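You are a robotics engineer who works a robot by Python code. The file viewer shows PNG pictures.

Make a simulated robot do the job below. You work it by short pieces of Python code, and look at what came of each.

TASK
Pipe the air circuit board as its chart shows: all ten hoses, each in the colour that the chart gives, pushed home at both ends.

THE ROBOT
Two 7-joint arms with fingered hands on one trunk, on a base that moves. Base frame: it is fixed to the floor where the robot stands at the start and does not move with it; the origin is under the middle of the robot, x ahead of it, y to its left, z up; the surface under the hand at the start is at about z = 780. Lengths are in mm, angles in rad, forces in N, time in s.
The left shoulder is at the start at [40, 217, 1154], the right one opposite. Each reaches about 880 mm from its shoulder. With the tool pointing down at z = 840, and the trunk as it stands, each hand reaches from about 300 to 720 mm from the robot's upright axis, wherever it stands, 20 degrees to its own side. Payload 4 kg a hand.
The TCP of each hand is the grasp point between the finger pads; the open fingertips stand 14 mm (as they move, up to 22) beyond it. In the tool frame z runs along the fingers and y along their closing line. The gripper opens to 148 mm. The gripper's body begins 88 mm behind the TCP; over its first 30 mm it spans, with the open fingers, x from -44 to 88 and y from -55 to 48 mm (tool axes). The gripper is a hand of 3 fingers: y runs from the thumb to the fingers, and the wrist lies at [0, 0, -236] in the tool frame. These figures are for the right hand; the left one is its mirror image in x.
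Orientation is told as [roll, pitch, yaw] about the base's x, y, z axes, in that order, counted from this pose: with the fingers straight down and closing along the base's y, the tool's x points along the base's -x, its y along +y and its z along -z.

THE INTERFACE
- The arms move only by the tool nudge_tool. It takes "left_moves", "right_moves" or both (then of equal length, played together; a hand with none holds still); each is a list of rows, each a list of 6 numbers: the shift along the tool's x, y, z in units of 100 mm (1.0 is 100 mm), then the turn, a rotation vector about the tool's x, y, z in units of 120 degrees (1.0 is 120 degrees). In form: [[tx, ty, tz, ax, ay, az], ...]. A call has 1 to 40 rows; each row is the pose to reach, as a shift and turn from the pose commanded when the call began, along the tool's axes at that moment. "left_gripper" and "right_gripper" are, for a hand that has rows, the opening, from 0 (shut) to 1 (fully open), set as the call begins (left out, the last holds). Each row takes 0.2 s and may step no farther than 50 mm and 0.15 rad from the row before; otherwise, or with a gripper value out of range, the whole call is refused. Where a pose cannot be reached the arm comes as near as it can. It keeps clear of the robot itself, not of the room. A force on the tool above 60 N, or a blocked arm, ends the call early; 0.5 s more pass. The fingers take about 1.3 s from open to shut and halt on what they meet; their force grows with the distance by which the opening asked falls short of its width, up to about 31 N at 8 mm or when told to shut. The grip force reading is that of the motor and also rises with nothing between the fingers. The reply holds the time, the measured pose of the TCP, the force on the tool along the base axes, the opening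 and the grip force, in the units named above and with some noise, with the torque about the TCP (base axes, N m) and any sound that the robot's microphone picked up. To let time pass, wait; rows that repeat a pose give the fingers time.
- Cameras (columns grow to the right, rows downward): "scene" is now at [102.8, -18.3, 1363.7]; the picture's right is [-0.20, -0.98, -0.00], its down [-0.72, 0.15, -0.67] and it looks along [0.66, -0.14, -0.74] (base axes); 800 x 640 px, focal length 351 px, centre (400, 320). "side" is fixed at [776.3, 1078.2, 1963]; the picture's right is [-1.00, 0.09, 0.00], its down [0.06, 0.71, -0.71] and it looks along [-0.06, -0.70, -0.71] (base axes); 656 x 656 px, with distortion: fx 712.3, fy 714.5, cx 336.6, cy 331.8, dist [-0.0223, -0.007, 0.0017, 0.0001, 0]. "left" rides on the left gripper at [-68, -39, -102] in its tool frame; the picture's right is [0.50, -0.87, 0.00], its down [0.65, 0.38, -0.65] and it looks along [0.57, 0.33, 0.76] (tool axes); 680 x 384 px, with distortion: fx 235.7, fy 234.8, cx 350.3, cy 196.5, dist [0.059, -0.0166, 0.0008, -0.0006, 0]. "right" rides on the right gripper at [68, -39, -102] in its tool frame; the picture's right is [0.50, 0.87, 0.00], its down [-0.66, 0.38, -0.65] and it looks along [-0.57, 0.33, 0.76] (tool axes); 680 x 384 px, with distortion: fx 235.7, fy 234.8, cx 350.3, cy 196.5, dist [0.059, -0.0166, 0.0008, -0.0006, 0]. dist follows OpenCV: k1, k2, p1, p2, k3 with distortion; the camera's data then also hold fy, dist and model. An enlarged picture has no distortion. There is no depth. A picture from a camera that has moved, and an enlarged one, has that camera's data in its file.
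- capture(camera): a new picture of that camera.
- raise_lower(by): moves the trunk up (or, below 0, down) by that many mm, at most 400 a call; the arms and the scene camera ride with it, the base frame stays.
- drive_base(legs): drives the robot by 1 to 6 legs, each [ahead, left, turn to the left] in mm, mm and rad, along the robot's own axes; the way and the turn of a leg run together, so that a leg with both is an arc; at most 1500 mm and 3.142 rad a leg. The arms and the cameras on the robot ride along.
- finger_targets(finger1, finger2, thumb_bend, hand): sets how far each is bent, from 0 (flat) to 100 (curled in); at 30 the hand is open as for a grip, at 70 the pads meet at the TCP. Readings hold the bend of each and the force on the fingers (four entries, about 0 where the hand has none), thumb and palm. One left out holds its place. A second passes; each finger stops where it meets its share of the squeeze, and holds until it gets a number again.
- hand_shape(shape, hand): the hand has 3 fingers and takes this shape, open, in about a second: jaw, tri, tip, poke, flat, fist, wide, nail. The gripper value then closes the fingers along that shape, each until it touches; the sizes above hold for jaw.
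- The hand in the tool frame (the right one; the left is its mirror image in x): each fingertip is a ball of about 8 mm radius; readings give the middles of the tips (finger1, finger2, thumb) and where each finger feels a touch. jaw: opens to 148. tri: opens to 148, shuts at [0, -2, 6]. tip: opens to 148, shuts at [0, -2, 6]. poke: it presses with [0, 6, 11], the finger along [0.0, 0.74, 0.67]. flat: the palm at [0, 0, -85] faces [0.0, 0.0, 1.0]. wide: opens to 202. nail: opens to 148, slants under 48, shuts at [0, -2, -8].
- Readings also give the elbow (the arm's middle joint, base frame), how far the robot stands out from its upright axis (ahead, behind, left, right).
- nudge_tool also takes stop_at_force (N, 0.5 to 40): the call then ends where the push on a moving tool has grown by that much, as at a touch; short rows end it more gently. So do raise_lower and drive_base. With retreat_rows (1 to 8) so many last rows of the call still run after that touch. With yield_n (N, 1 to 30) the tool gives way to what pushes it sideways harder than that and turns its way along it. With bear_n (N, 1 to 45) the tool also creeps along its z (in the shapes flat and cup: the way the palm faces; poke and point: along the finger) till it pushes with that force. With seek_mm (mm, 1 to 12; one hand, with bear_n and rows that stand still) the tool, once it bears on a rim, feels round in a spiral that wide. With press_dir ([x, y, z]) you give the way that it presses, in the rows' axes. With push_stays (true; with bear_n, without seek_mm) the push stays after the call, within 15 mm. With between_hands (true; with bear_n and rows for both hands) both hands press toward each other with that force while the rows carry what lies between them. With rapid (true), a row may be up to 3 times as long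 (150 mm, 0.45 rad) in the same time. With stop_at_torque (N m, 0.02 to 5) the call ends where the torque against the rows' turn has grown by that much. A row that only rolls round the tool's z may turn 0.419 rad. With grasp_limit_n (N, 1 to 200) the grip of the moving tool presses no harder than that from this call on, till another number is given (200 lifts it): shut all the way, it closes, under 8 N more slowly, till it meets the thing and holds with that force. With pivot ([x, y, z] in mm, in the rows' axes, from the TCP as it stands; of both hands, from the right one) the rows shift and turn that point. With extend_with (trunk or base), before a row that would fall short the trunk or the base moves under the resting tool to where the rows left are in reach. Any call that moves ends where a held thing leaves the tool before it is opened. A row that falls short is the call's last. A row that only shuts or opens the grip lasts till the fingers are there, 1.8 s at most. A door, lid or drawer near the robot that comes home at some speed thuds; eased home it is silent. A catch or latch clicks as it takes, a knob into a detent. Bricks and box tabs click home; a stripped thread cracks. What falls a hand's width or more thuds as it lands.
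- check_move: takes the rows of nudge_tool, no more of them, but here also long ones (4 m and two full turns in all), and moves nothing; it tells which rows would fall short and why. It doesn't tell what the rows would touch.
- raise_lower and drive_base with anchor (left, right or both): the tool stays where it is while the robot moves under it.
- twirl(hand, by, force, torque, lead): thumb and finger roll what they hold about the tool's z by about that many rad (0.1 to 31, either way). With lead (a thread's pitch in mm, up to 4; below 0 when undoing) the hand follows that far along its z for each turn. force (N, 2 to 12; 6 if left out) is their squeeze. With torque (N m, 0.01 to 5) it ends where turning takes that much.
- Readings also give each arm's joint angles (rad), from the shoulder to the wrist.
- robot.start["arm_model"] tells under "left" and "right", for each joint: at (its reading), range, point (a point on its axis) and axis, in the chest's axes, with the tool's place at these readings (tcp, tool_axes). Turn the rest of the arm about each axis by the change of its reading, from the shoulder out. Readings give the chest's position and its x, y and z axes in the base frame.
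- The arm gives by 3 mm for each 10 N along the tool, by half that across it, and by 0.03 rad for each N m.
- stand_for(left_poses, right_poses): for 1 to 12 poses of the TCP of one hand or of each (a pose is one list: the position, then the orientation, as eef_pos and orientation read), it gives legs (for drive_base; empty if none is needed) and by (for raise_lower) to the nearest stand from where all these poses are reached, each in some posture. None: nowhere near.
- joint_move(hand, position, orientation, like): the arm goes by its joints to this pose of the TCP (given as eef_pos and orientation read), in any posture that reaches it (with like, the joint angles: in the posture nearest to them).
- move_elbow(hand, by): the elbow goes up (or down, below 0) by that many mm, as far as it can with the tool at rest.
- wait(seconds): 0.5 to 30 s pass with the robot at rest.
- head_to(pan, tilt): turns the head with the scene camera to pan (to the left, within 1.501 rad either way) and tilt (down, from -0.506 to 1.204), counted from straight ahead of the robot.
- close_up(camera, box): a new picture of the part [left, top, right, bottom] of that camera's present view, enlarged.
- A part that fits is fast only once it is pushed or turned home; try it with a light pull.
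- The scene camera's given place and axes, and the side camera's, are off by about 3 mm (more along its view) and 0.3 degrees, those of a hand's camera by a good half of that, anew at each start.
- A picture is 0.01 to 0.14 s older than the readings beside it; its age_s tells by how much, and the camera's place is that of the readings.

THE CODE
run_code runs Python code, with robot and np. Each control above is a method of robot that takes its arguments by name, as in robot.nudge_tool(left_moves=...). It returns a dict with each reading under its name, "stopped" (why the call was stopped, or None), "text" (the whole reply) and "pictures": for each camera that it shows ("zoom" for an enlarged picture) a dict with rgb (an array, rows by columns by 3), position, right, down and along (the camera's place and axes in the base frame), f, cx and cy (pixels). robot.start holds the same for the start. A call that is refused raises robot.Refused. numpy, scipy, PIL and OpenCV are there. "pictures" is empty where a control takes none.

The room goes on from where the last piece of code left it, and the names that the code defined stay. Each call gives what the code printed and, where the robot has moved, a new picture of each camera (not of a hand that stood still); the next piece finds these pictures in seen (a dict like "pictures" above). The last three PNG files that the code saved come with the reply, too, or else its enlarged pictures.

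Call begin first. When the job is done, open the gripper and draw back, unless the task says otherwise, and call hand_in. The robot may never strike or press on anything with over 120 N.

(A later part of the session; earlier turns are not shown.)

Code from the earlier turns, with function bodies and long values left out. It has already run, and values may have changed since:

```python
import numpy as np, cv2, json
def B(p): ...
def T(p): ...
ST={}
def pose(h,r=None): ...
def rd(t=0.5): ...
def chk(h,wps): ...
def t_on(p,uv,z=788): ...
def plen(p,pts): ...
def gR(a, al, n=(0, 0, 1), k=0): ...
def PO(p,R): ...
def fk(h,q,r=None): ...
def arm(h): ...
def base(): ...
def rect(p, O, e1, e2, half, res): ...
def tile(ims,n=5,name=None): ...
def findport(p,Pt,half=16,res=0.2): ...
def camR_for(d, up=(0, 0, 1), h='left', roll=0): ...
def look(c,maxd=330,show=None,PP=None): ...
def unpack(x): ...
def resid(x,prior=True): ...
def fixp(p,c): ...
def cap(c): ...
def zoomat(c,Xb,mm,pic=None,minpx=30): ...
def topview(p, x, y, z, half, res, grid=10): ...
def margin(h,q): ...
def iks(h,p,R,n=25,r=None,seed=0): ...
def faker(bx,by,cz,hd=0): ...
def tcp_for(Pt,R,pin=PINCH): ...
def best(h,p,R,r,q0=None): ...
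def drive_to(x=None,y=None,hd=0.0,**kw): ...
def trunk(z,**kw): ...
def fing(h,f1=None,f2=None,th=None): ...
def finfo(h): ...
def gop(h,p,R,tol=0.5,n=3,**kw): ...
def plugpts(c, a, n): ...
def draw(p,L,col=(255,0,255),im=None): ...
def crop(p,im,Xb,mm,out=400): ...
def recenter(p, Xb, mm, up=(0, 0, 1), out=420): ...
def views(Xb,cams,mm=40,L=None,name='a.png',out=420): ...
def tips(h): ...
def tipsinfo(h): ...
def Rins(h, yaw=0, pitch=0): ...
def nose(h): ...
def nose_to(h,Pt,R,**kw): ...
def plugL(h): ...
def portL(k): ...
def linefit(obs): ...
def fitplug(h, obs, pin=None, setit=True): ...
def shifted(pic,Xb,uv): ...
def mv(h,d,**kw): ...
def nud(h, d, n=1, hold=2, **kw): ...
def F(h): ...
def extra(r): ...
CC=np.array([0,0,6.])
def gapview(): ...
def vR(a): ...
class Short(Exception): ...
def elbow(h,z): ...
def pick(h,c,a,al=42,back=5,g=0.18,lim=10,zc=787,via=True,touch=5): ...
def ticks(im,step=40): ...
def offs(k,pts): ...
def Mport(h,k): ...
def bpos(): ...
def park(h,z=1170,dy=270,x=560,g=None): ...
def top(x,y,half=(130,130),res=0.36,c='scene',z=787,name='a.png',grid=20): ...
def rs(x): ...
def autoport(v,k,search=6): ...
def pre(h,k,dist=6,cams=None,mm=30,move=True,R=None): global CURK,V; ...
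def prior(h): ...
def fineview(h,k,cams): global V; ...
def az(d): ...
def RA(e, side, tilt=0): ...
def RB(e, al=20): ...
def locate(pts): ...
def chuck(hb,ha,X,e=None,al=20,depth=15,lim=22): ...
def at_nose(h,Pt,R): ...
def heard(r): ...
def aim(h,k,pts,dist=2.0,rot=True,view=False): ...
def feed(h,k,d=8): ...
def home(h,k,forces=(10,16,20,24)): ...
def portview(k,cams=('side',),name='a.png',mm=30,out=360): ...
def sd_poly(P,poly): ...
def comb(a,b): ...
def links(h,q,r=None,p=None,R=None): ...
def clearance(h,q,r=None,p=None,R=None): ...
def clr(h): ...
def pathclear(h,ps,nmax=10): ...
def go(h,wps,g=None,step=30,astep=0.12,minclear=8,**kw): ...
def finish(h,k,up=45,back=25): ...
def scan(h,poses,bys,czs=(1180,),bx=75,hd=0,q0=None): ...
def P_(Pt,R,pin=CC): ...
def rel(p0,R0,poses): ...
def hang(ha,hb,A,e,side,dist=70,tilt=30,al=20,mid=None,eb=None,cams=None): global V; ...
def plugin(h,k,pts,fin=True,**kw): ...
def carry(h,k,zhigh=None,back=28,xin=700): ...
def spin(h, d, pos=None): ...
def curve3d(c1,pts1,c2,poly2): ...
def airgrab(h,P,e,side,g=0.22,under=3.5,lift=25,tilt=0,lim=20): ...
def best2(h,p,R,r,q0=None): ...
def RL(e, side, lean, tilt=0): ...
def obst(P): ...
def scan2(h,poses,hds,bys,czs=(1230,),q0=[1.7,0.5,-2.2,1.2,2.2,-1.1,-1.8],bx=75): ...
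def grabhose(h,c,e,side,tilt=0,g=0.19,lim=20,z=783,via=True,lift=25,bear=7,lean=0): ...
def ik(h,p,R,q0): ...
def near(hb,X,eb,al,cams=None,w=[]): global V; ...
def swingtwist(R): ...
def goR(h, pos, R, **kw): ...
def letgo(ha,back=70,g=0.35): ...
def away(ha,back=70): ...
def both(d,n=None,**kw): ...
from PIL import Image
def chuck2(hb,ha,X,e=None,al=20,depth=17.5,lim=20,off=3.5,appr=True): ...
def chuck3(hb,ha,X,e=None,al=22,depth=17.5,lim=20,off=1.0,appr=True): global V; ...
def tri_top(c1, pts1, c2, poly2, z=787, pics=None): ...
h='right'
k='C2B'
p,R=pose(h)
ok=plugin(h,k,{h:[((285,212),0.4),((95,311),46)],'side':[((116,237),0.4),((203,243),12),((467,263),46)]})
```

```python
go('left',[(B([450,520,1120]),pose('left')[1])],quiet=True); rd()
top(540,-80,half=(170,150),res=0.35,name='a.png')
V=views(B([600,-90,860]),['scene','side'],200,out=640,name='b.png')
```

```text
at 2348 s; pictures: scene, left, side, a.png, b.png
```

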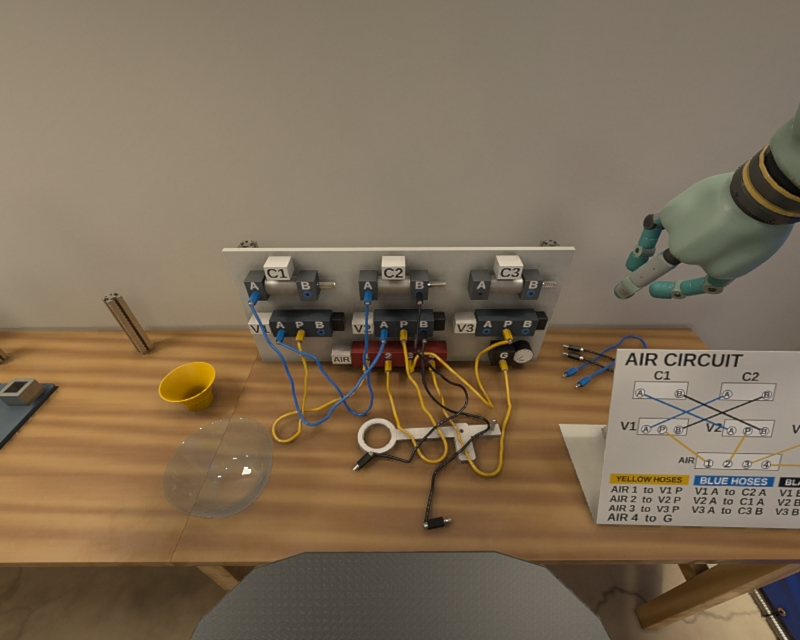

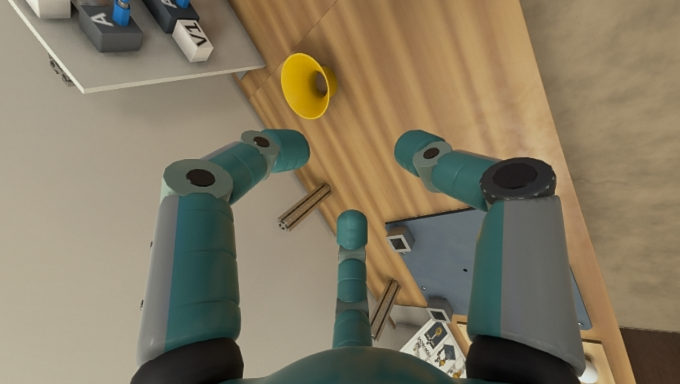

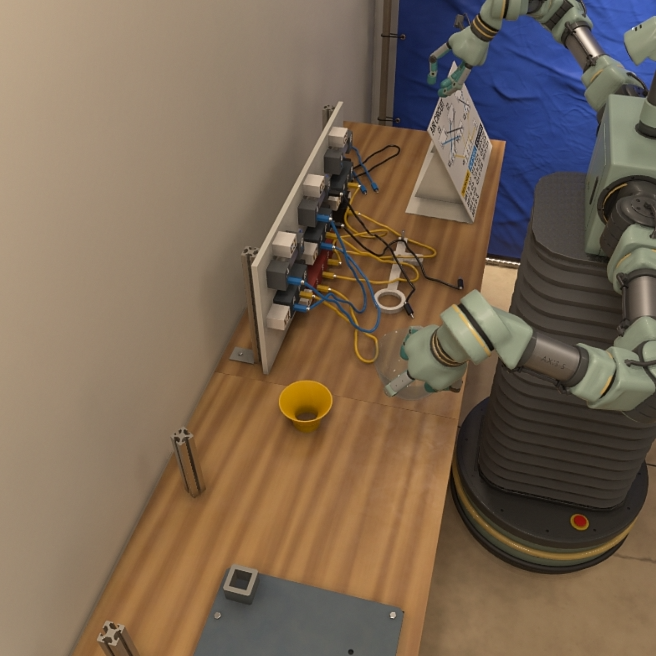

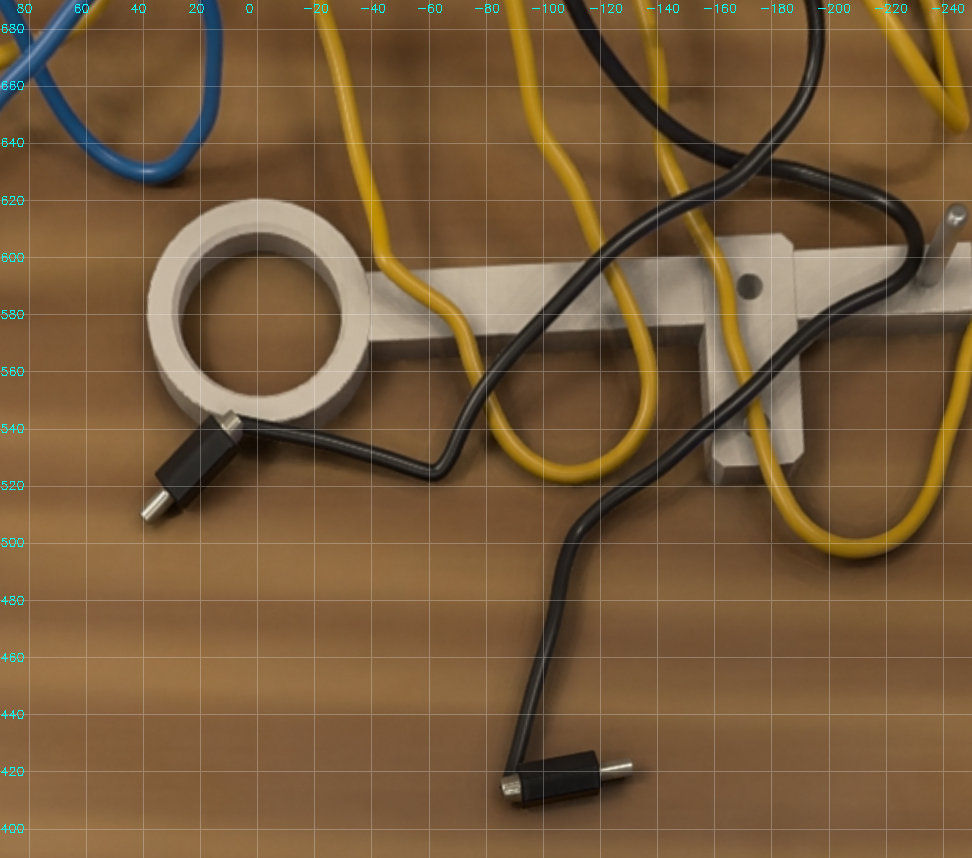

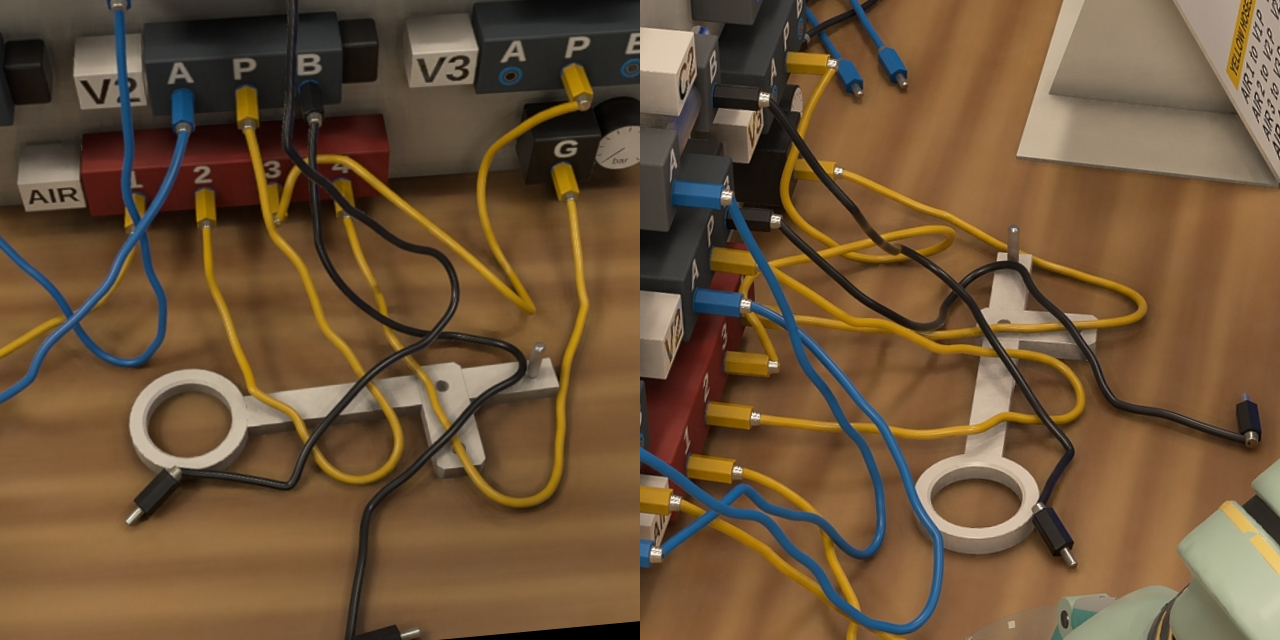

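```python
side7=[(1040-640,507),(1056-640,480),(1072-640,452),(1050-640,420),(1025-640,390),(1005-640,355),(985-640,320),(962-640,288),(930-640,263),(895-640,248),(865-640,215),(820-640,165),(770-640,100)]
C=curve3d('scene',[(180,472),(235,480),(288,487),(305,450),(325,425),(350,397),(375,370),(400,353),(430,340),(455,295),(440,255),(380,228)],'side',side7)
```

```text
(180, 472) [404. 501.] [533.    4.9 802.3] [0.0, 0.0]
(235, 480) [421. 472.] [527.1 -29.  796.7] [0.0, 0.0]
(288, 487) [431. 450.] [524.5 -62.  786.2] [0.1, 0.1]
(305, 450) [407. 417.] [541.6 -74.6 801.2] [0.1, 0.1]
(325, 425) [388. 394.] [555.8 -88.9 806.3] [0.1, 0.1]
(350, 397) [370. 364.] [ 570.1 -106.5  814.7] [0.1, 0.1]
(375, 370) [354. 335.] [ 583.6 -124.   822.7] [0.1, 0.1]
(400, 353) [341. 314.] [ 594.5 -141.9  824.3] [0.2, 0.2]
(430, 340) [329. 298.] [ 605.9 -163.8  819.6] [0.0, 0.0]
(455, 295) [291. 264.] [ 634.7 -184.6  828.5] [0.0, 0.0]
(440, 255) [255. 248.] [ 657.1 -176.7  844.7] [0.0, 0.0]
(380, 228) [250. 242.] [ 652.4 -133.7  882.3] [0.1, 0.1]
at 2348 s; pictures: none, as the robot has not moved
```

```python
R=RA(128,1); P=np.array([575,-113,0.])
goR('right',[540,-150,1080],R,g=0.2)
go('right',[(tcp_for(P+[0,0,910],R,CC),R)],quiet=True); arm('right'); clr('right'); rd()
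z=zoomat('right',B([575,-113,818]),80); v=recenter(z,B([575,-113,818]),70,out=600)
Image.fromarray(draw(v,[np.array([B(c) for c in C[:10]])])).save('a.png')
```

```text
right q [1.824, 0.281, -2.131, 1.679, 2.135, -1.258, 0.963] elbow [ 471. -336. 1284.] wrist [ 571. -108. 1156.]
right clear {}
at 2356 s; pictures: scene, right, side, a.png
```

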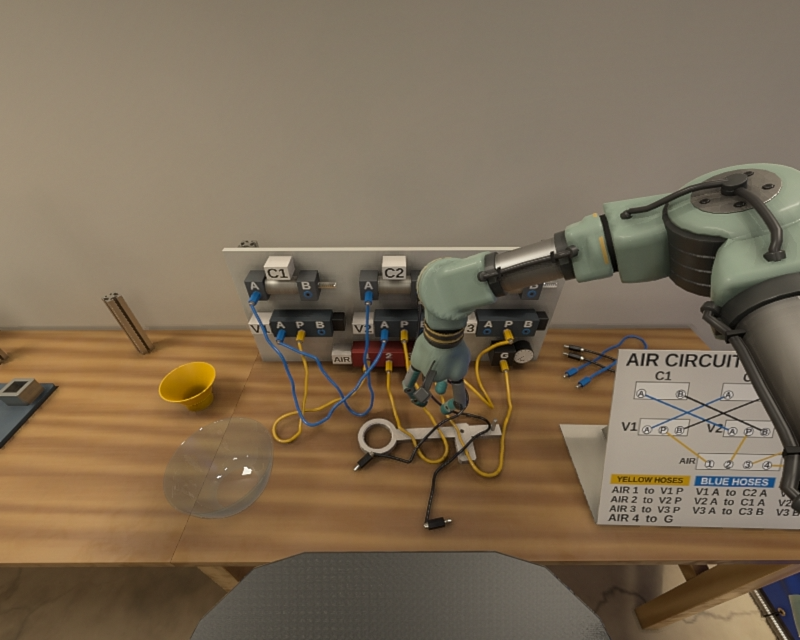

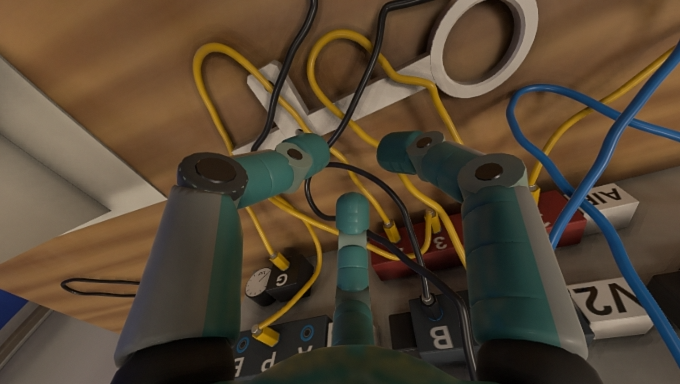

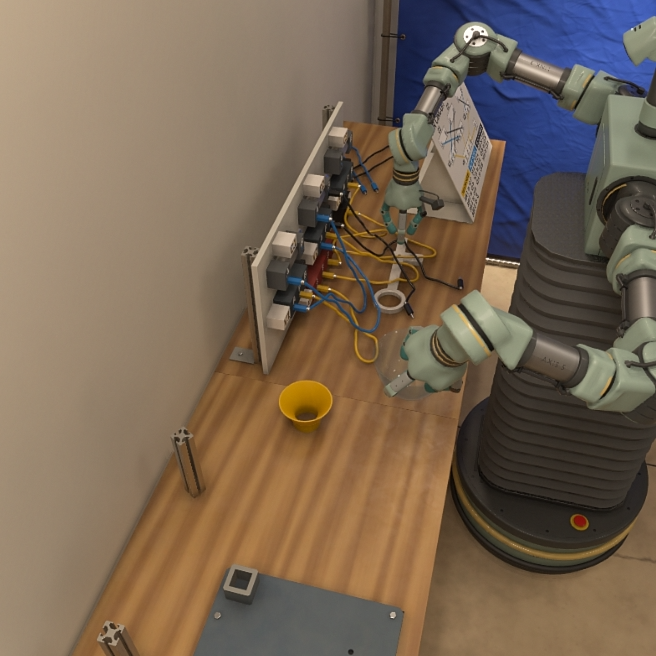

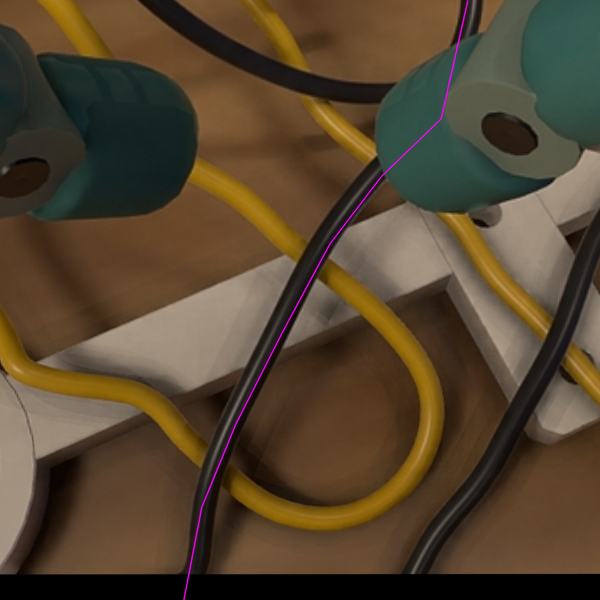

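```python
R=RA(96,-1)
goR('right',T(tcp_for([526,-42,900],R,CC)),R,g=0.19)
grabhose('right',(526,-42),96,-1,via=False,lift=40)
go('right',[(B([490,10,860]),RA(110,-1)),(B([440,50,830]),RA(125,-1))],step=12,astep=0.06,quiet=True); rd(); arm('right')
```

```text
right clear {}
down: tips [[519.1, -63.7, 790.1], [515.1, -24.7, 789.1], [549.5, -42.5, 791.1]] F [-0.3 -1.7  5.4] [0.1, 0.0, 0.1, 0.0, 0.1, 0.0]
shut z [793.6 789.4 789.2] [-1.4 -0.3  6.3]
right clear {'chart': (67, 'upper')}
tips [[11.4, 4.1, 2.0], [-7.8, 6.3, 6.1], [0.1, -8.0, 6.3]] w 5.7 None
right q [1.347, -0.03, -1.785, 1.728, 1.826, -1.684, -1.435] elbow [ 472. -219. 1123.] wrist [ 437.   52. 1069.]
at 2377 s; pictures: scene, right, side
```

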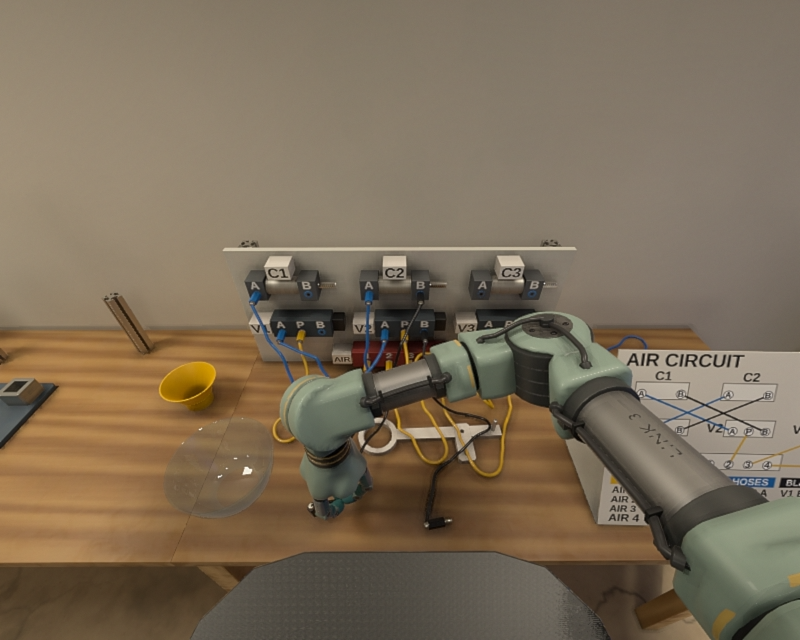

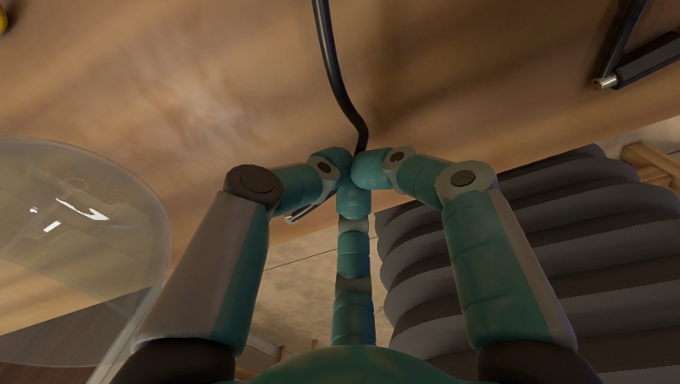

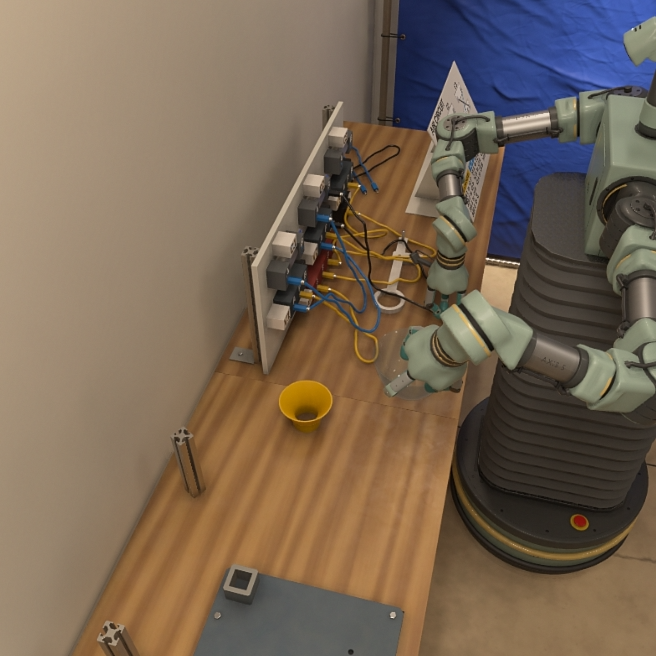

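```python
R=pose('right')[1]
go('right',[(B([440,52,797]),R)],step=4,stop_at_force=3,quiet=True)
nud('right',[0,0,0],hold=5,right_gripper=0.19); nud('right',[0,0,70],n=4,hold=0); elbow('right',1230)
goR('right',[520,-60,1000],RA(165,1),g=0.2); rd()
top(510,30,half=(110,130),res=0.3,c='right',grid=10); top(510,30,half=(110,130),res=0.3,c='scene',grid=10,name='b.png')
```

```text
right q [1.667, -0.106, -2.011, 1.782, 1.941, -1.309, -1.518] elbow [ 479. -194. 1232.] wrist [ 435.   53. 1107.]
at 2396 s; pictures: scene, right, side, a.png, b.png
```

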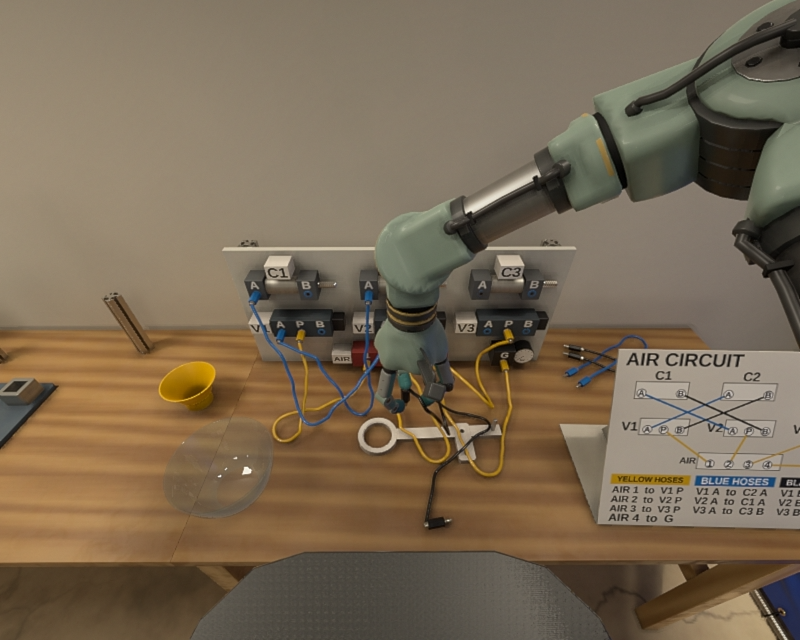

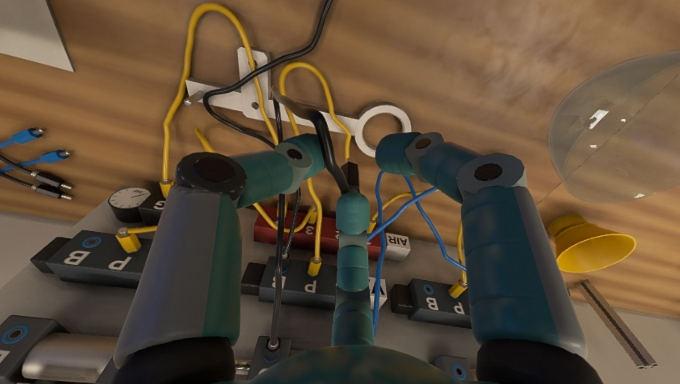

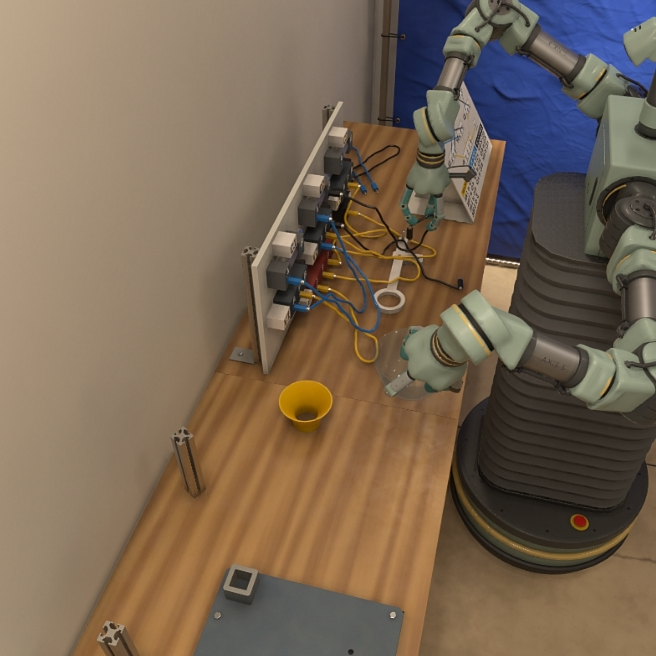

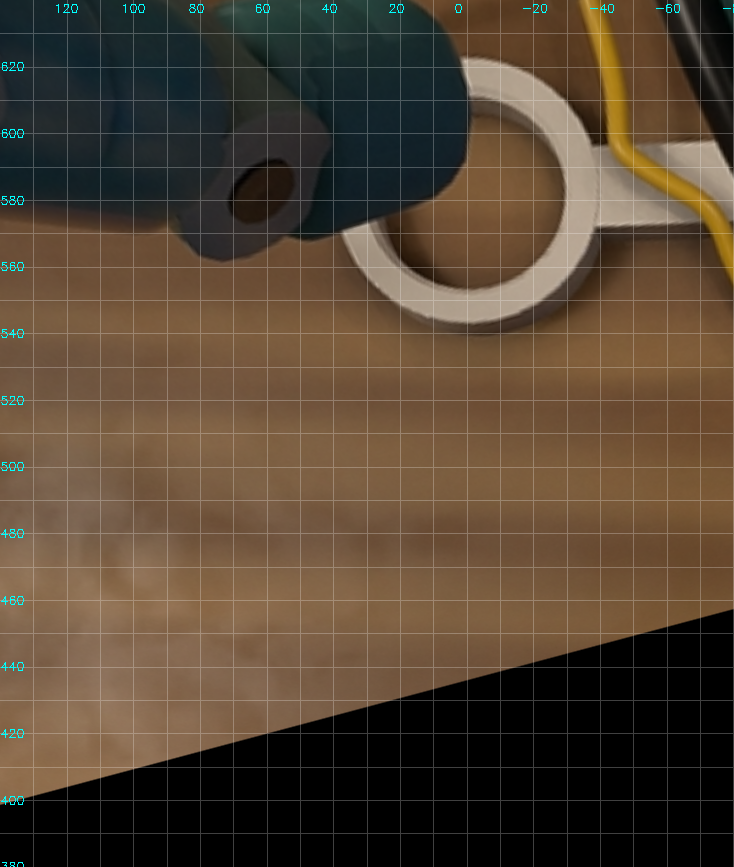

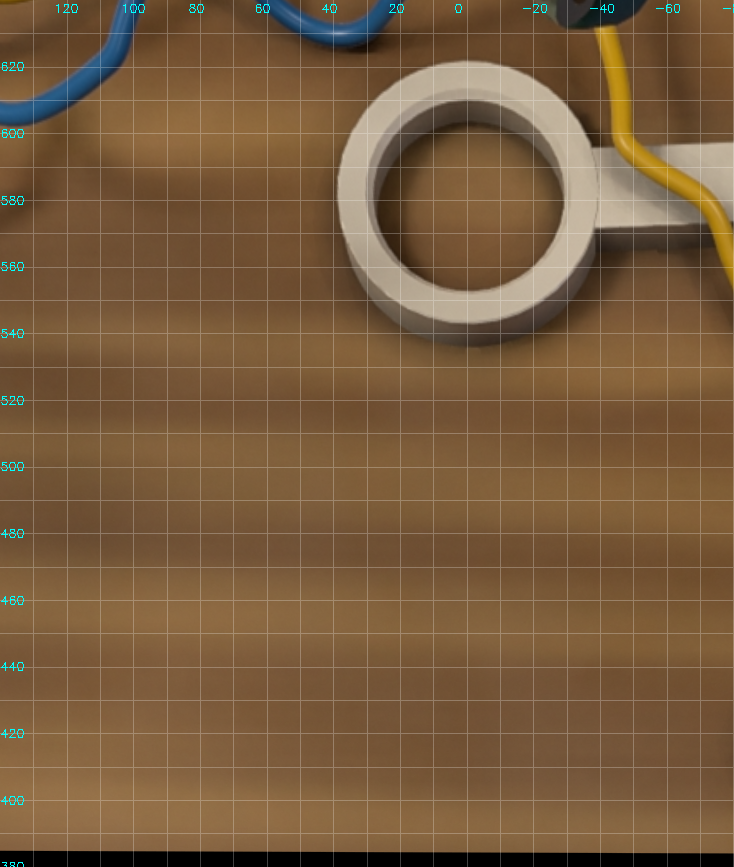

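```python
A=T(pose('right')[0]); finfo('right'); print(np.array(tips('right')).round())
V=views(B(A+[0,0,-20]),['right','scene','side'],80,out=500)
```

```text
right bend [62.0, 62.0, 62.0] tips [[20.0, 10.7, 6.9], [-18.7, 12.4, 6.1], [0.1, -21.8, 5.5]] ff [0.1, 0.0, 0.0, 0.1, 0.0, 0.0] gf 0.2 []
[[501. -46. 992.]
 [539. -54. 993.]
 [512. -83. 994.]]
at 2399 s; pictures: a.png
```

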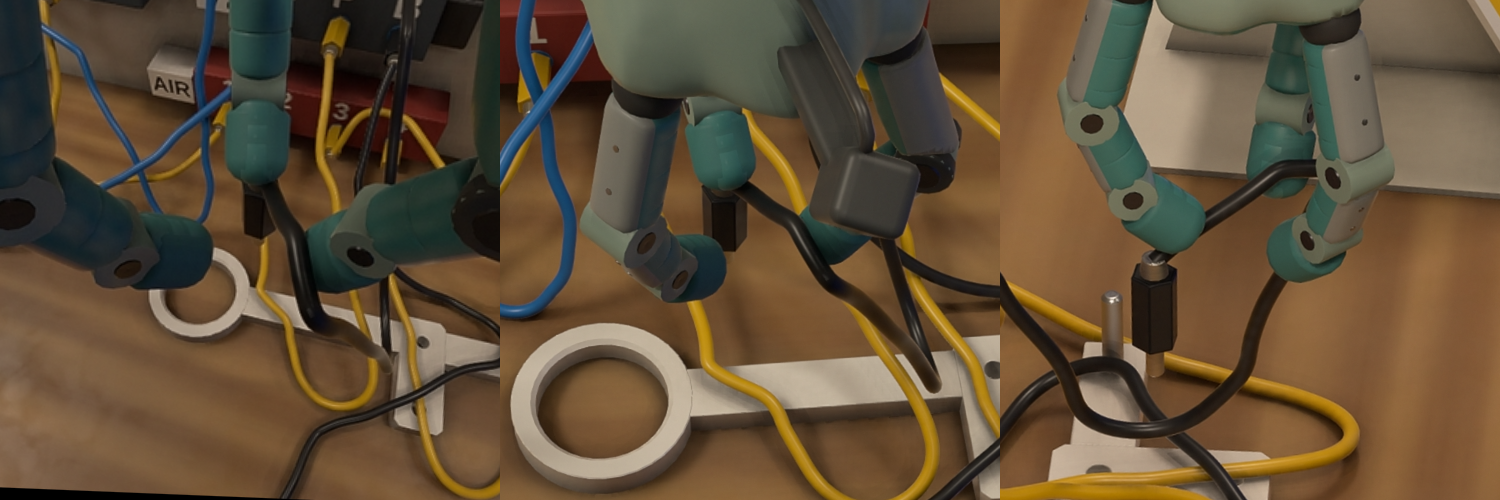

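```python
nud('right',[0,0,0],hold=6,right_gripper=0.0,grasp_limit_n=12); finfo('right')
goR('right',[450,30,900],RA(130,-1)); rd()
```

```text
right bend [66.0, 70.0, 70.0] tips [[9.4, 7.8, 7.8], [-6.2, 2.1, 7.4], [0.2, -6.1, 8.3]] ff [0.0, 0.0, 0.0, 0.0, 0.0, 0.0] gf 11.6 []
at 2408 s; pictures: scene, right, side
```

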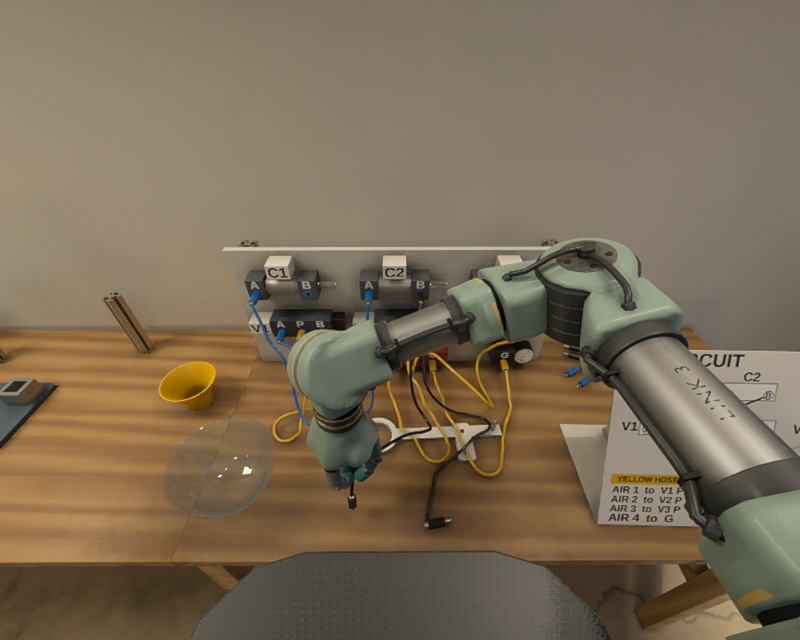

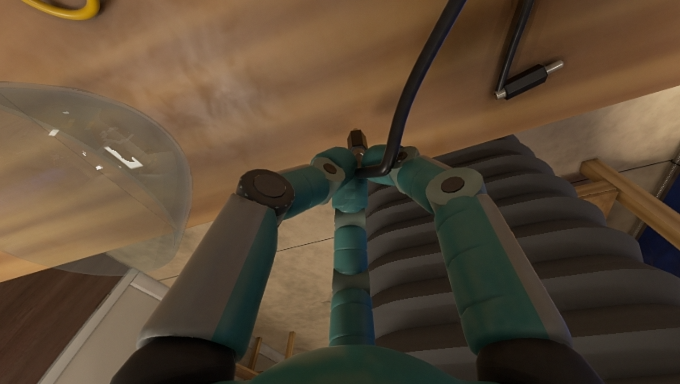

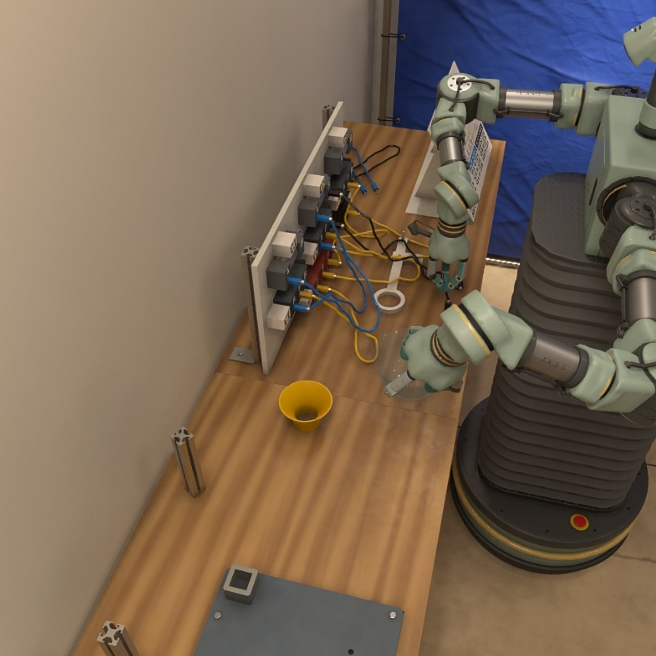

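```python
R=pose('right')[1]
go('right',[(B([440,65,865]),R),(B([455,50,830]),R),(B([462,42,803]),R)],step=6,stop_at_force=4,quiet=True); print(ST['r']['stopped'])
nud('right',[0,0,0],hold=6,right_gripper=0.45); nud('right',az(40)*8+[0,0,45],n=4,hold=1); rd()
```

```text
stopped in row 19 (right hand): the force on the tool changed by as much as was asked; the commanded pose now lies on the row's line, as far along as the tool got
at 2420 s; pictures: scene, right, side
```

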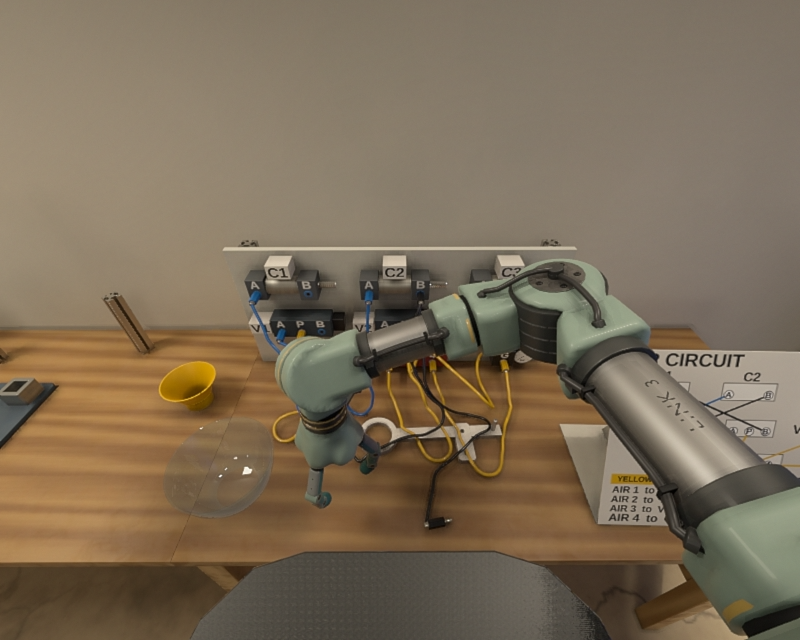

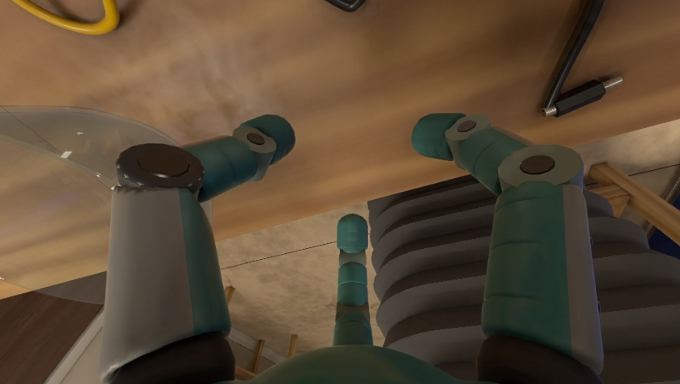

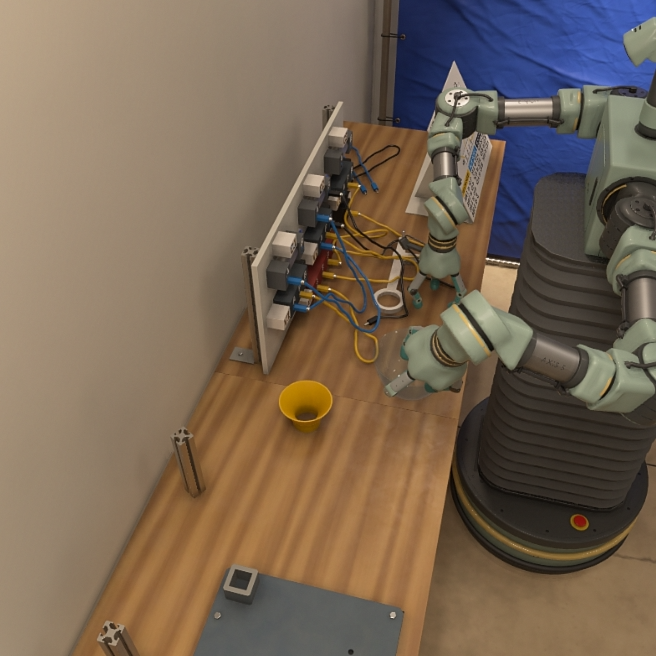

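```python
go('right',[(B([465,45,1000]),pose('right')[1])],quiet=True); park('right',z=1170,dy=250,x=520,g=0.2); rd()
top(560,-20,half=(170,130),res=0.35,name='a.png')
V=views(B([600,-30,850]),['scene','side'],180,out=640,name='b.png')
```

```text
at 2426 s; pictures: scene, right, side, a.png, b.png
```

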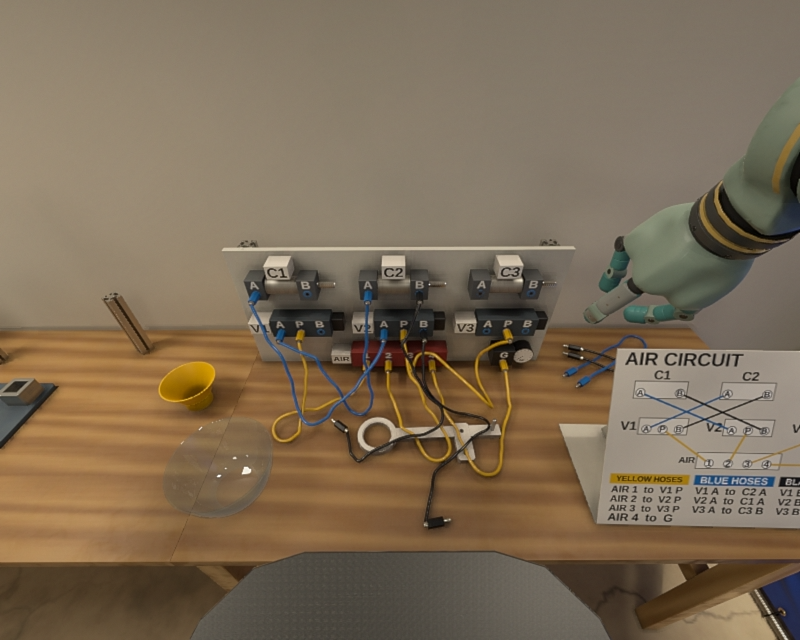

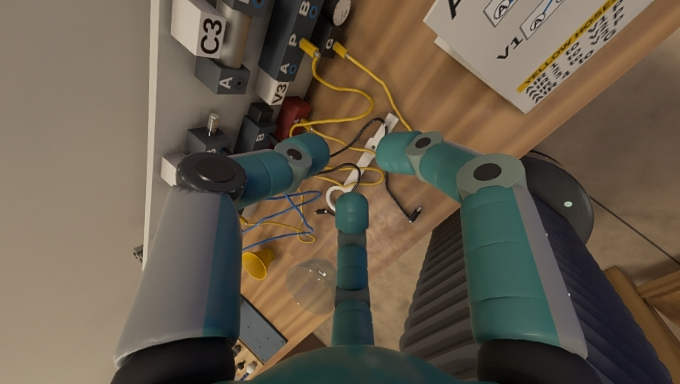

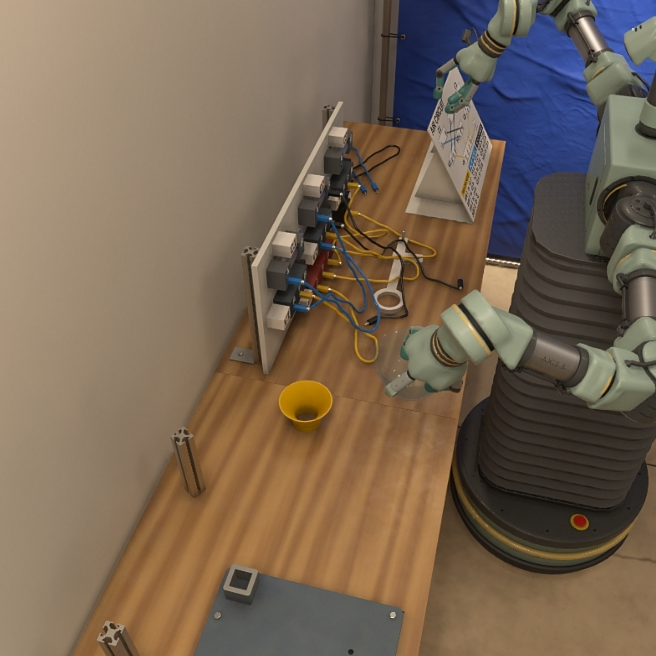

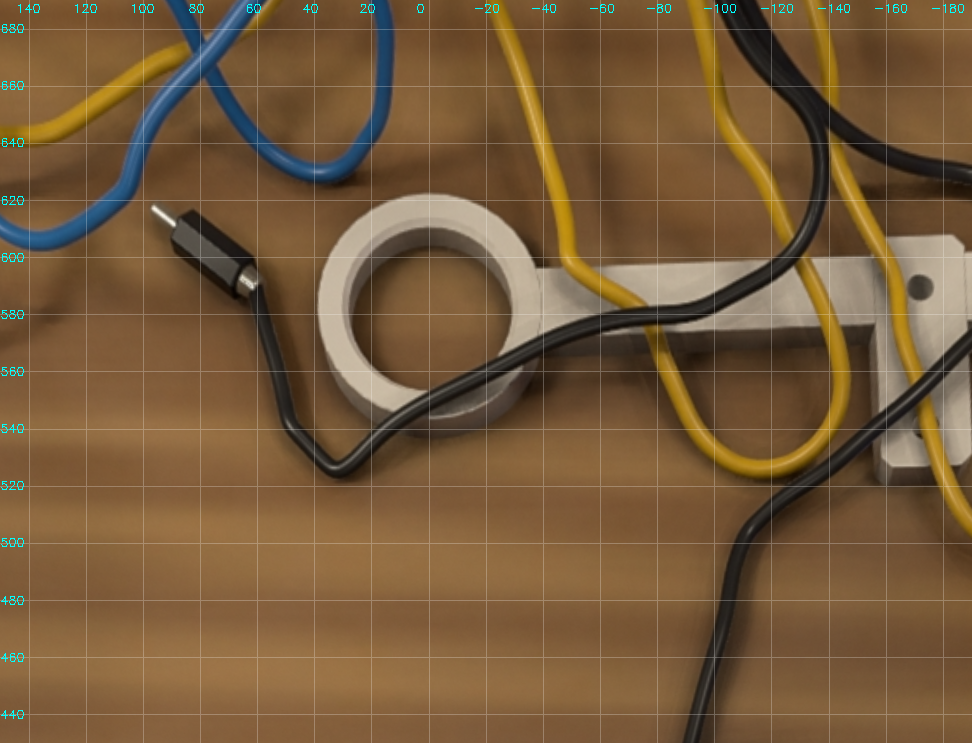

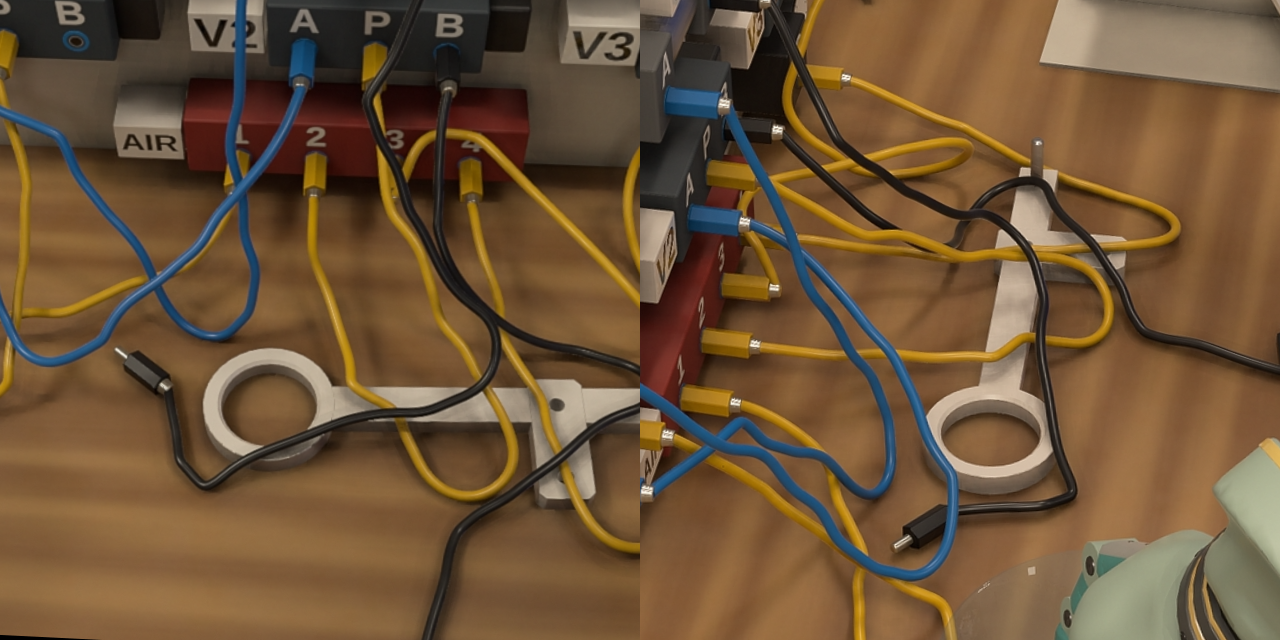

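```python
side7=[(u-640,v) for u,v in [(955,510),(1000,508),(1050,504),(1073,494),(1066,470),(1055,435),(1047,400),(1040,360),(1041,320),(1042,290),(1033,258),(1015,230),(985,215),(950,213),(900,190),(850,160)]]
C=curve3d('scene',[(168,390),(176,450),(206,486),(230,470),(255,454),(285,442),(315,430),(345,419),(375,414),(420,411),(460,397),(487,378),(497,340)],'side',side7)
```

```text
(168, 390) [315. 510.] [587.6  60.5 789.5] [0.0, 0.0]
(176, 450) [424. 464.] [529.4  46.2 820.3] [0.0, 0.0]
(206, 486) [429. 496.] [527.5  32.1 783.5] [0.0, 0.0]
(230, 470) [424. 464.] [532.7  18.2 794.1] [0.0, 0.0]
(255, 454) [358. 508.] [571.5   9.  744.9] [0.0, 0.0]
(285, 442) [409. 410.] [545.8 -12.6 805.5] [0.0, 0.0]
(315, 430) [404. 383.] [551.4 -29.4 810.7] [0.0, 0.0]
(345, 419) [400. 355.] [556.1 -46.2 816.4] [0.1, 0.1]
(375, 414) [401. 332.] [558.4 -62.9 819.2] [0.0, 0.0]
(420, 411) [402. 304.] [561.6 -88.3 819.2] [0.0, 0.0]
(460, 397) [396. 270.] [ 567.9 -110.4  825.7] [0.1, 0.1]
(487, 378) [385. 245.] [ 577.3 -125.1  831.8] [0.0, 0.0]
(497, 340) [357. 221.] [ 595.  -129.9  844.1] [0.0, 0.0]
at 2426 s; pictures: none, as the robot has not moved
```

```python
R=RA(106,1); P=np.array([552.3,-33,811.8])
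goR('right',[530,-80,1060],R,g=0.2)
go('right',[(tcp_for(P+[0,0,80],R,CC),R)],quiet=True)
airgrab('right',P,106,1,g=0.2,lift=40); finfo('right')
```

```text
down: tips [[558.0, -10.8, 806.6], [568.6, -48.6, 807.3], [530.9, -39.3, 807.6]] F [-0.4 -0.3 -0.2] None
tips [[9.2, 4.4, 7.4], [-8.8, 6.3, 7.1], [0.5, -9.3, 6.0]] w 0.1 None
right bend [68.0, 69.0, 70.0] tips [[9.2, 4.4, 7.4], [-8.8, 6.3, 7.1], [0.5, -9.3, 6.0]] ff [0.1, 0.1, 0.0, 0.0, 0.1, 0.0] gf 20.5 []
at 2445 s; pictures: scene, right, side
```

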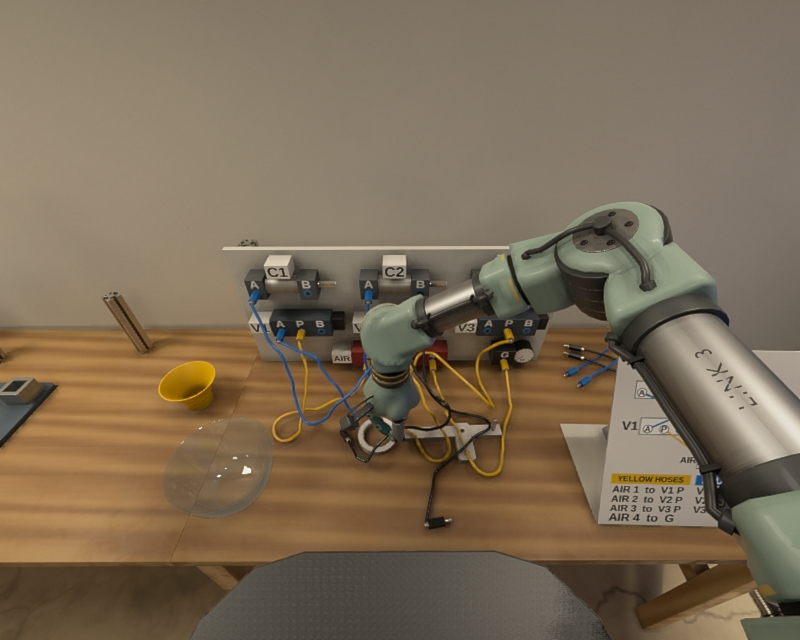

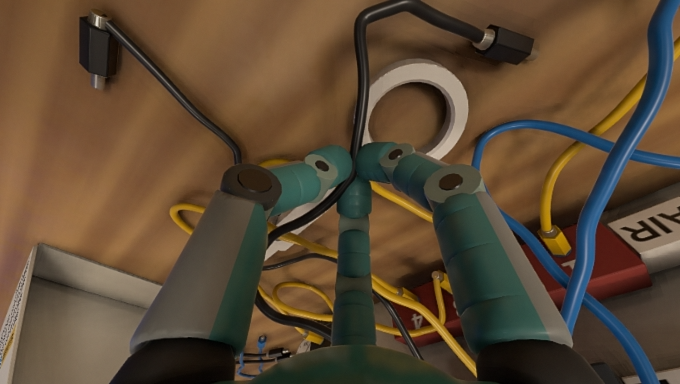

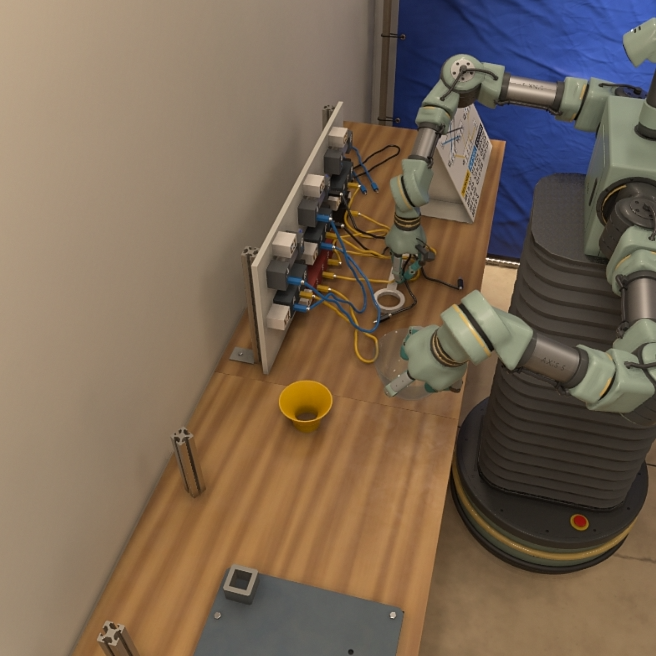

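```python
go('right',[(B([520,-35,920]),RA(106,1)),(B([520,-20,1020]),RA(100,1,20)),(B([530,0,1110]),RA(98,1,40))],step=15,astep=0.07,quiet=True); arm('right')
drive_to(75,40,anchor='right'); go('left',[(B([450,500,1150]),pose('left')[1])],quiet=True); rd(1)
A=T(pose('right')[0]); V=views(B(A+[0,80,-40]),['right','scene','side'],110,out=400)
```

```text
right q [1.876, 0.492, -1.719, 1.801, 2.457, -1.038, 1.29] elbow [ 443. -406. 1305.] wrist [ 550. -148. 1295.]
base [70.1 40.7] -0.003 chest z 1206.3
at 2455 s; pictures: scene, right, left, side, a.png
```

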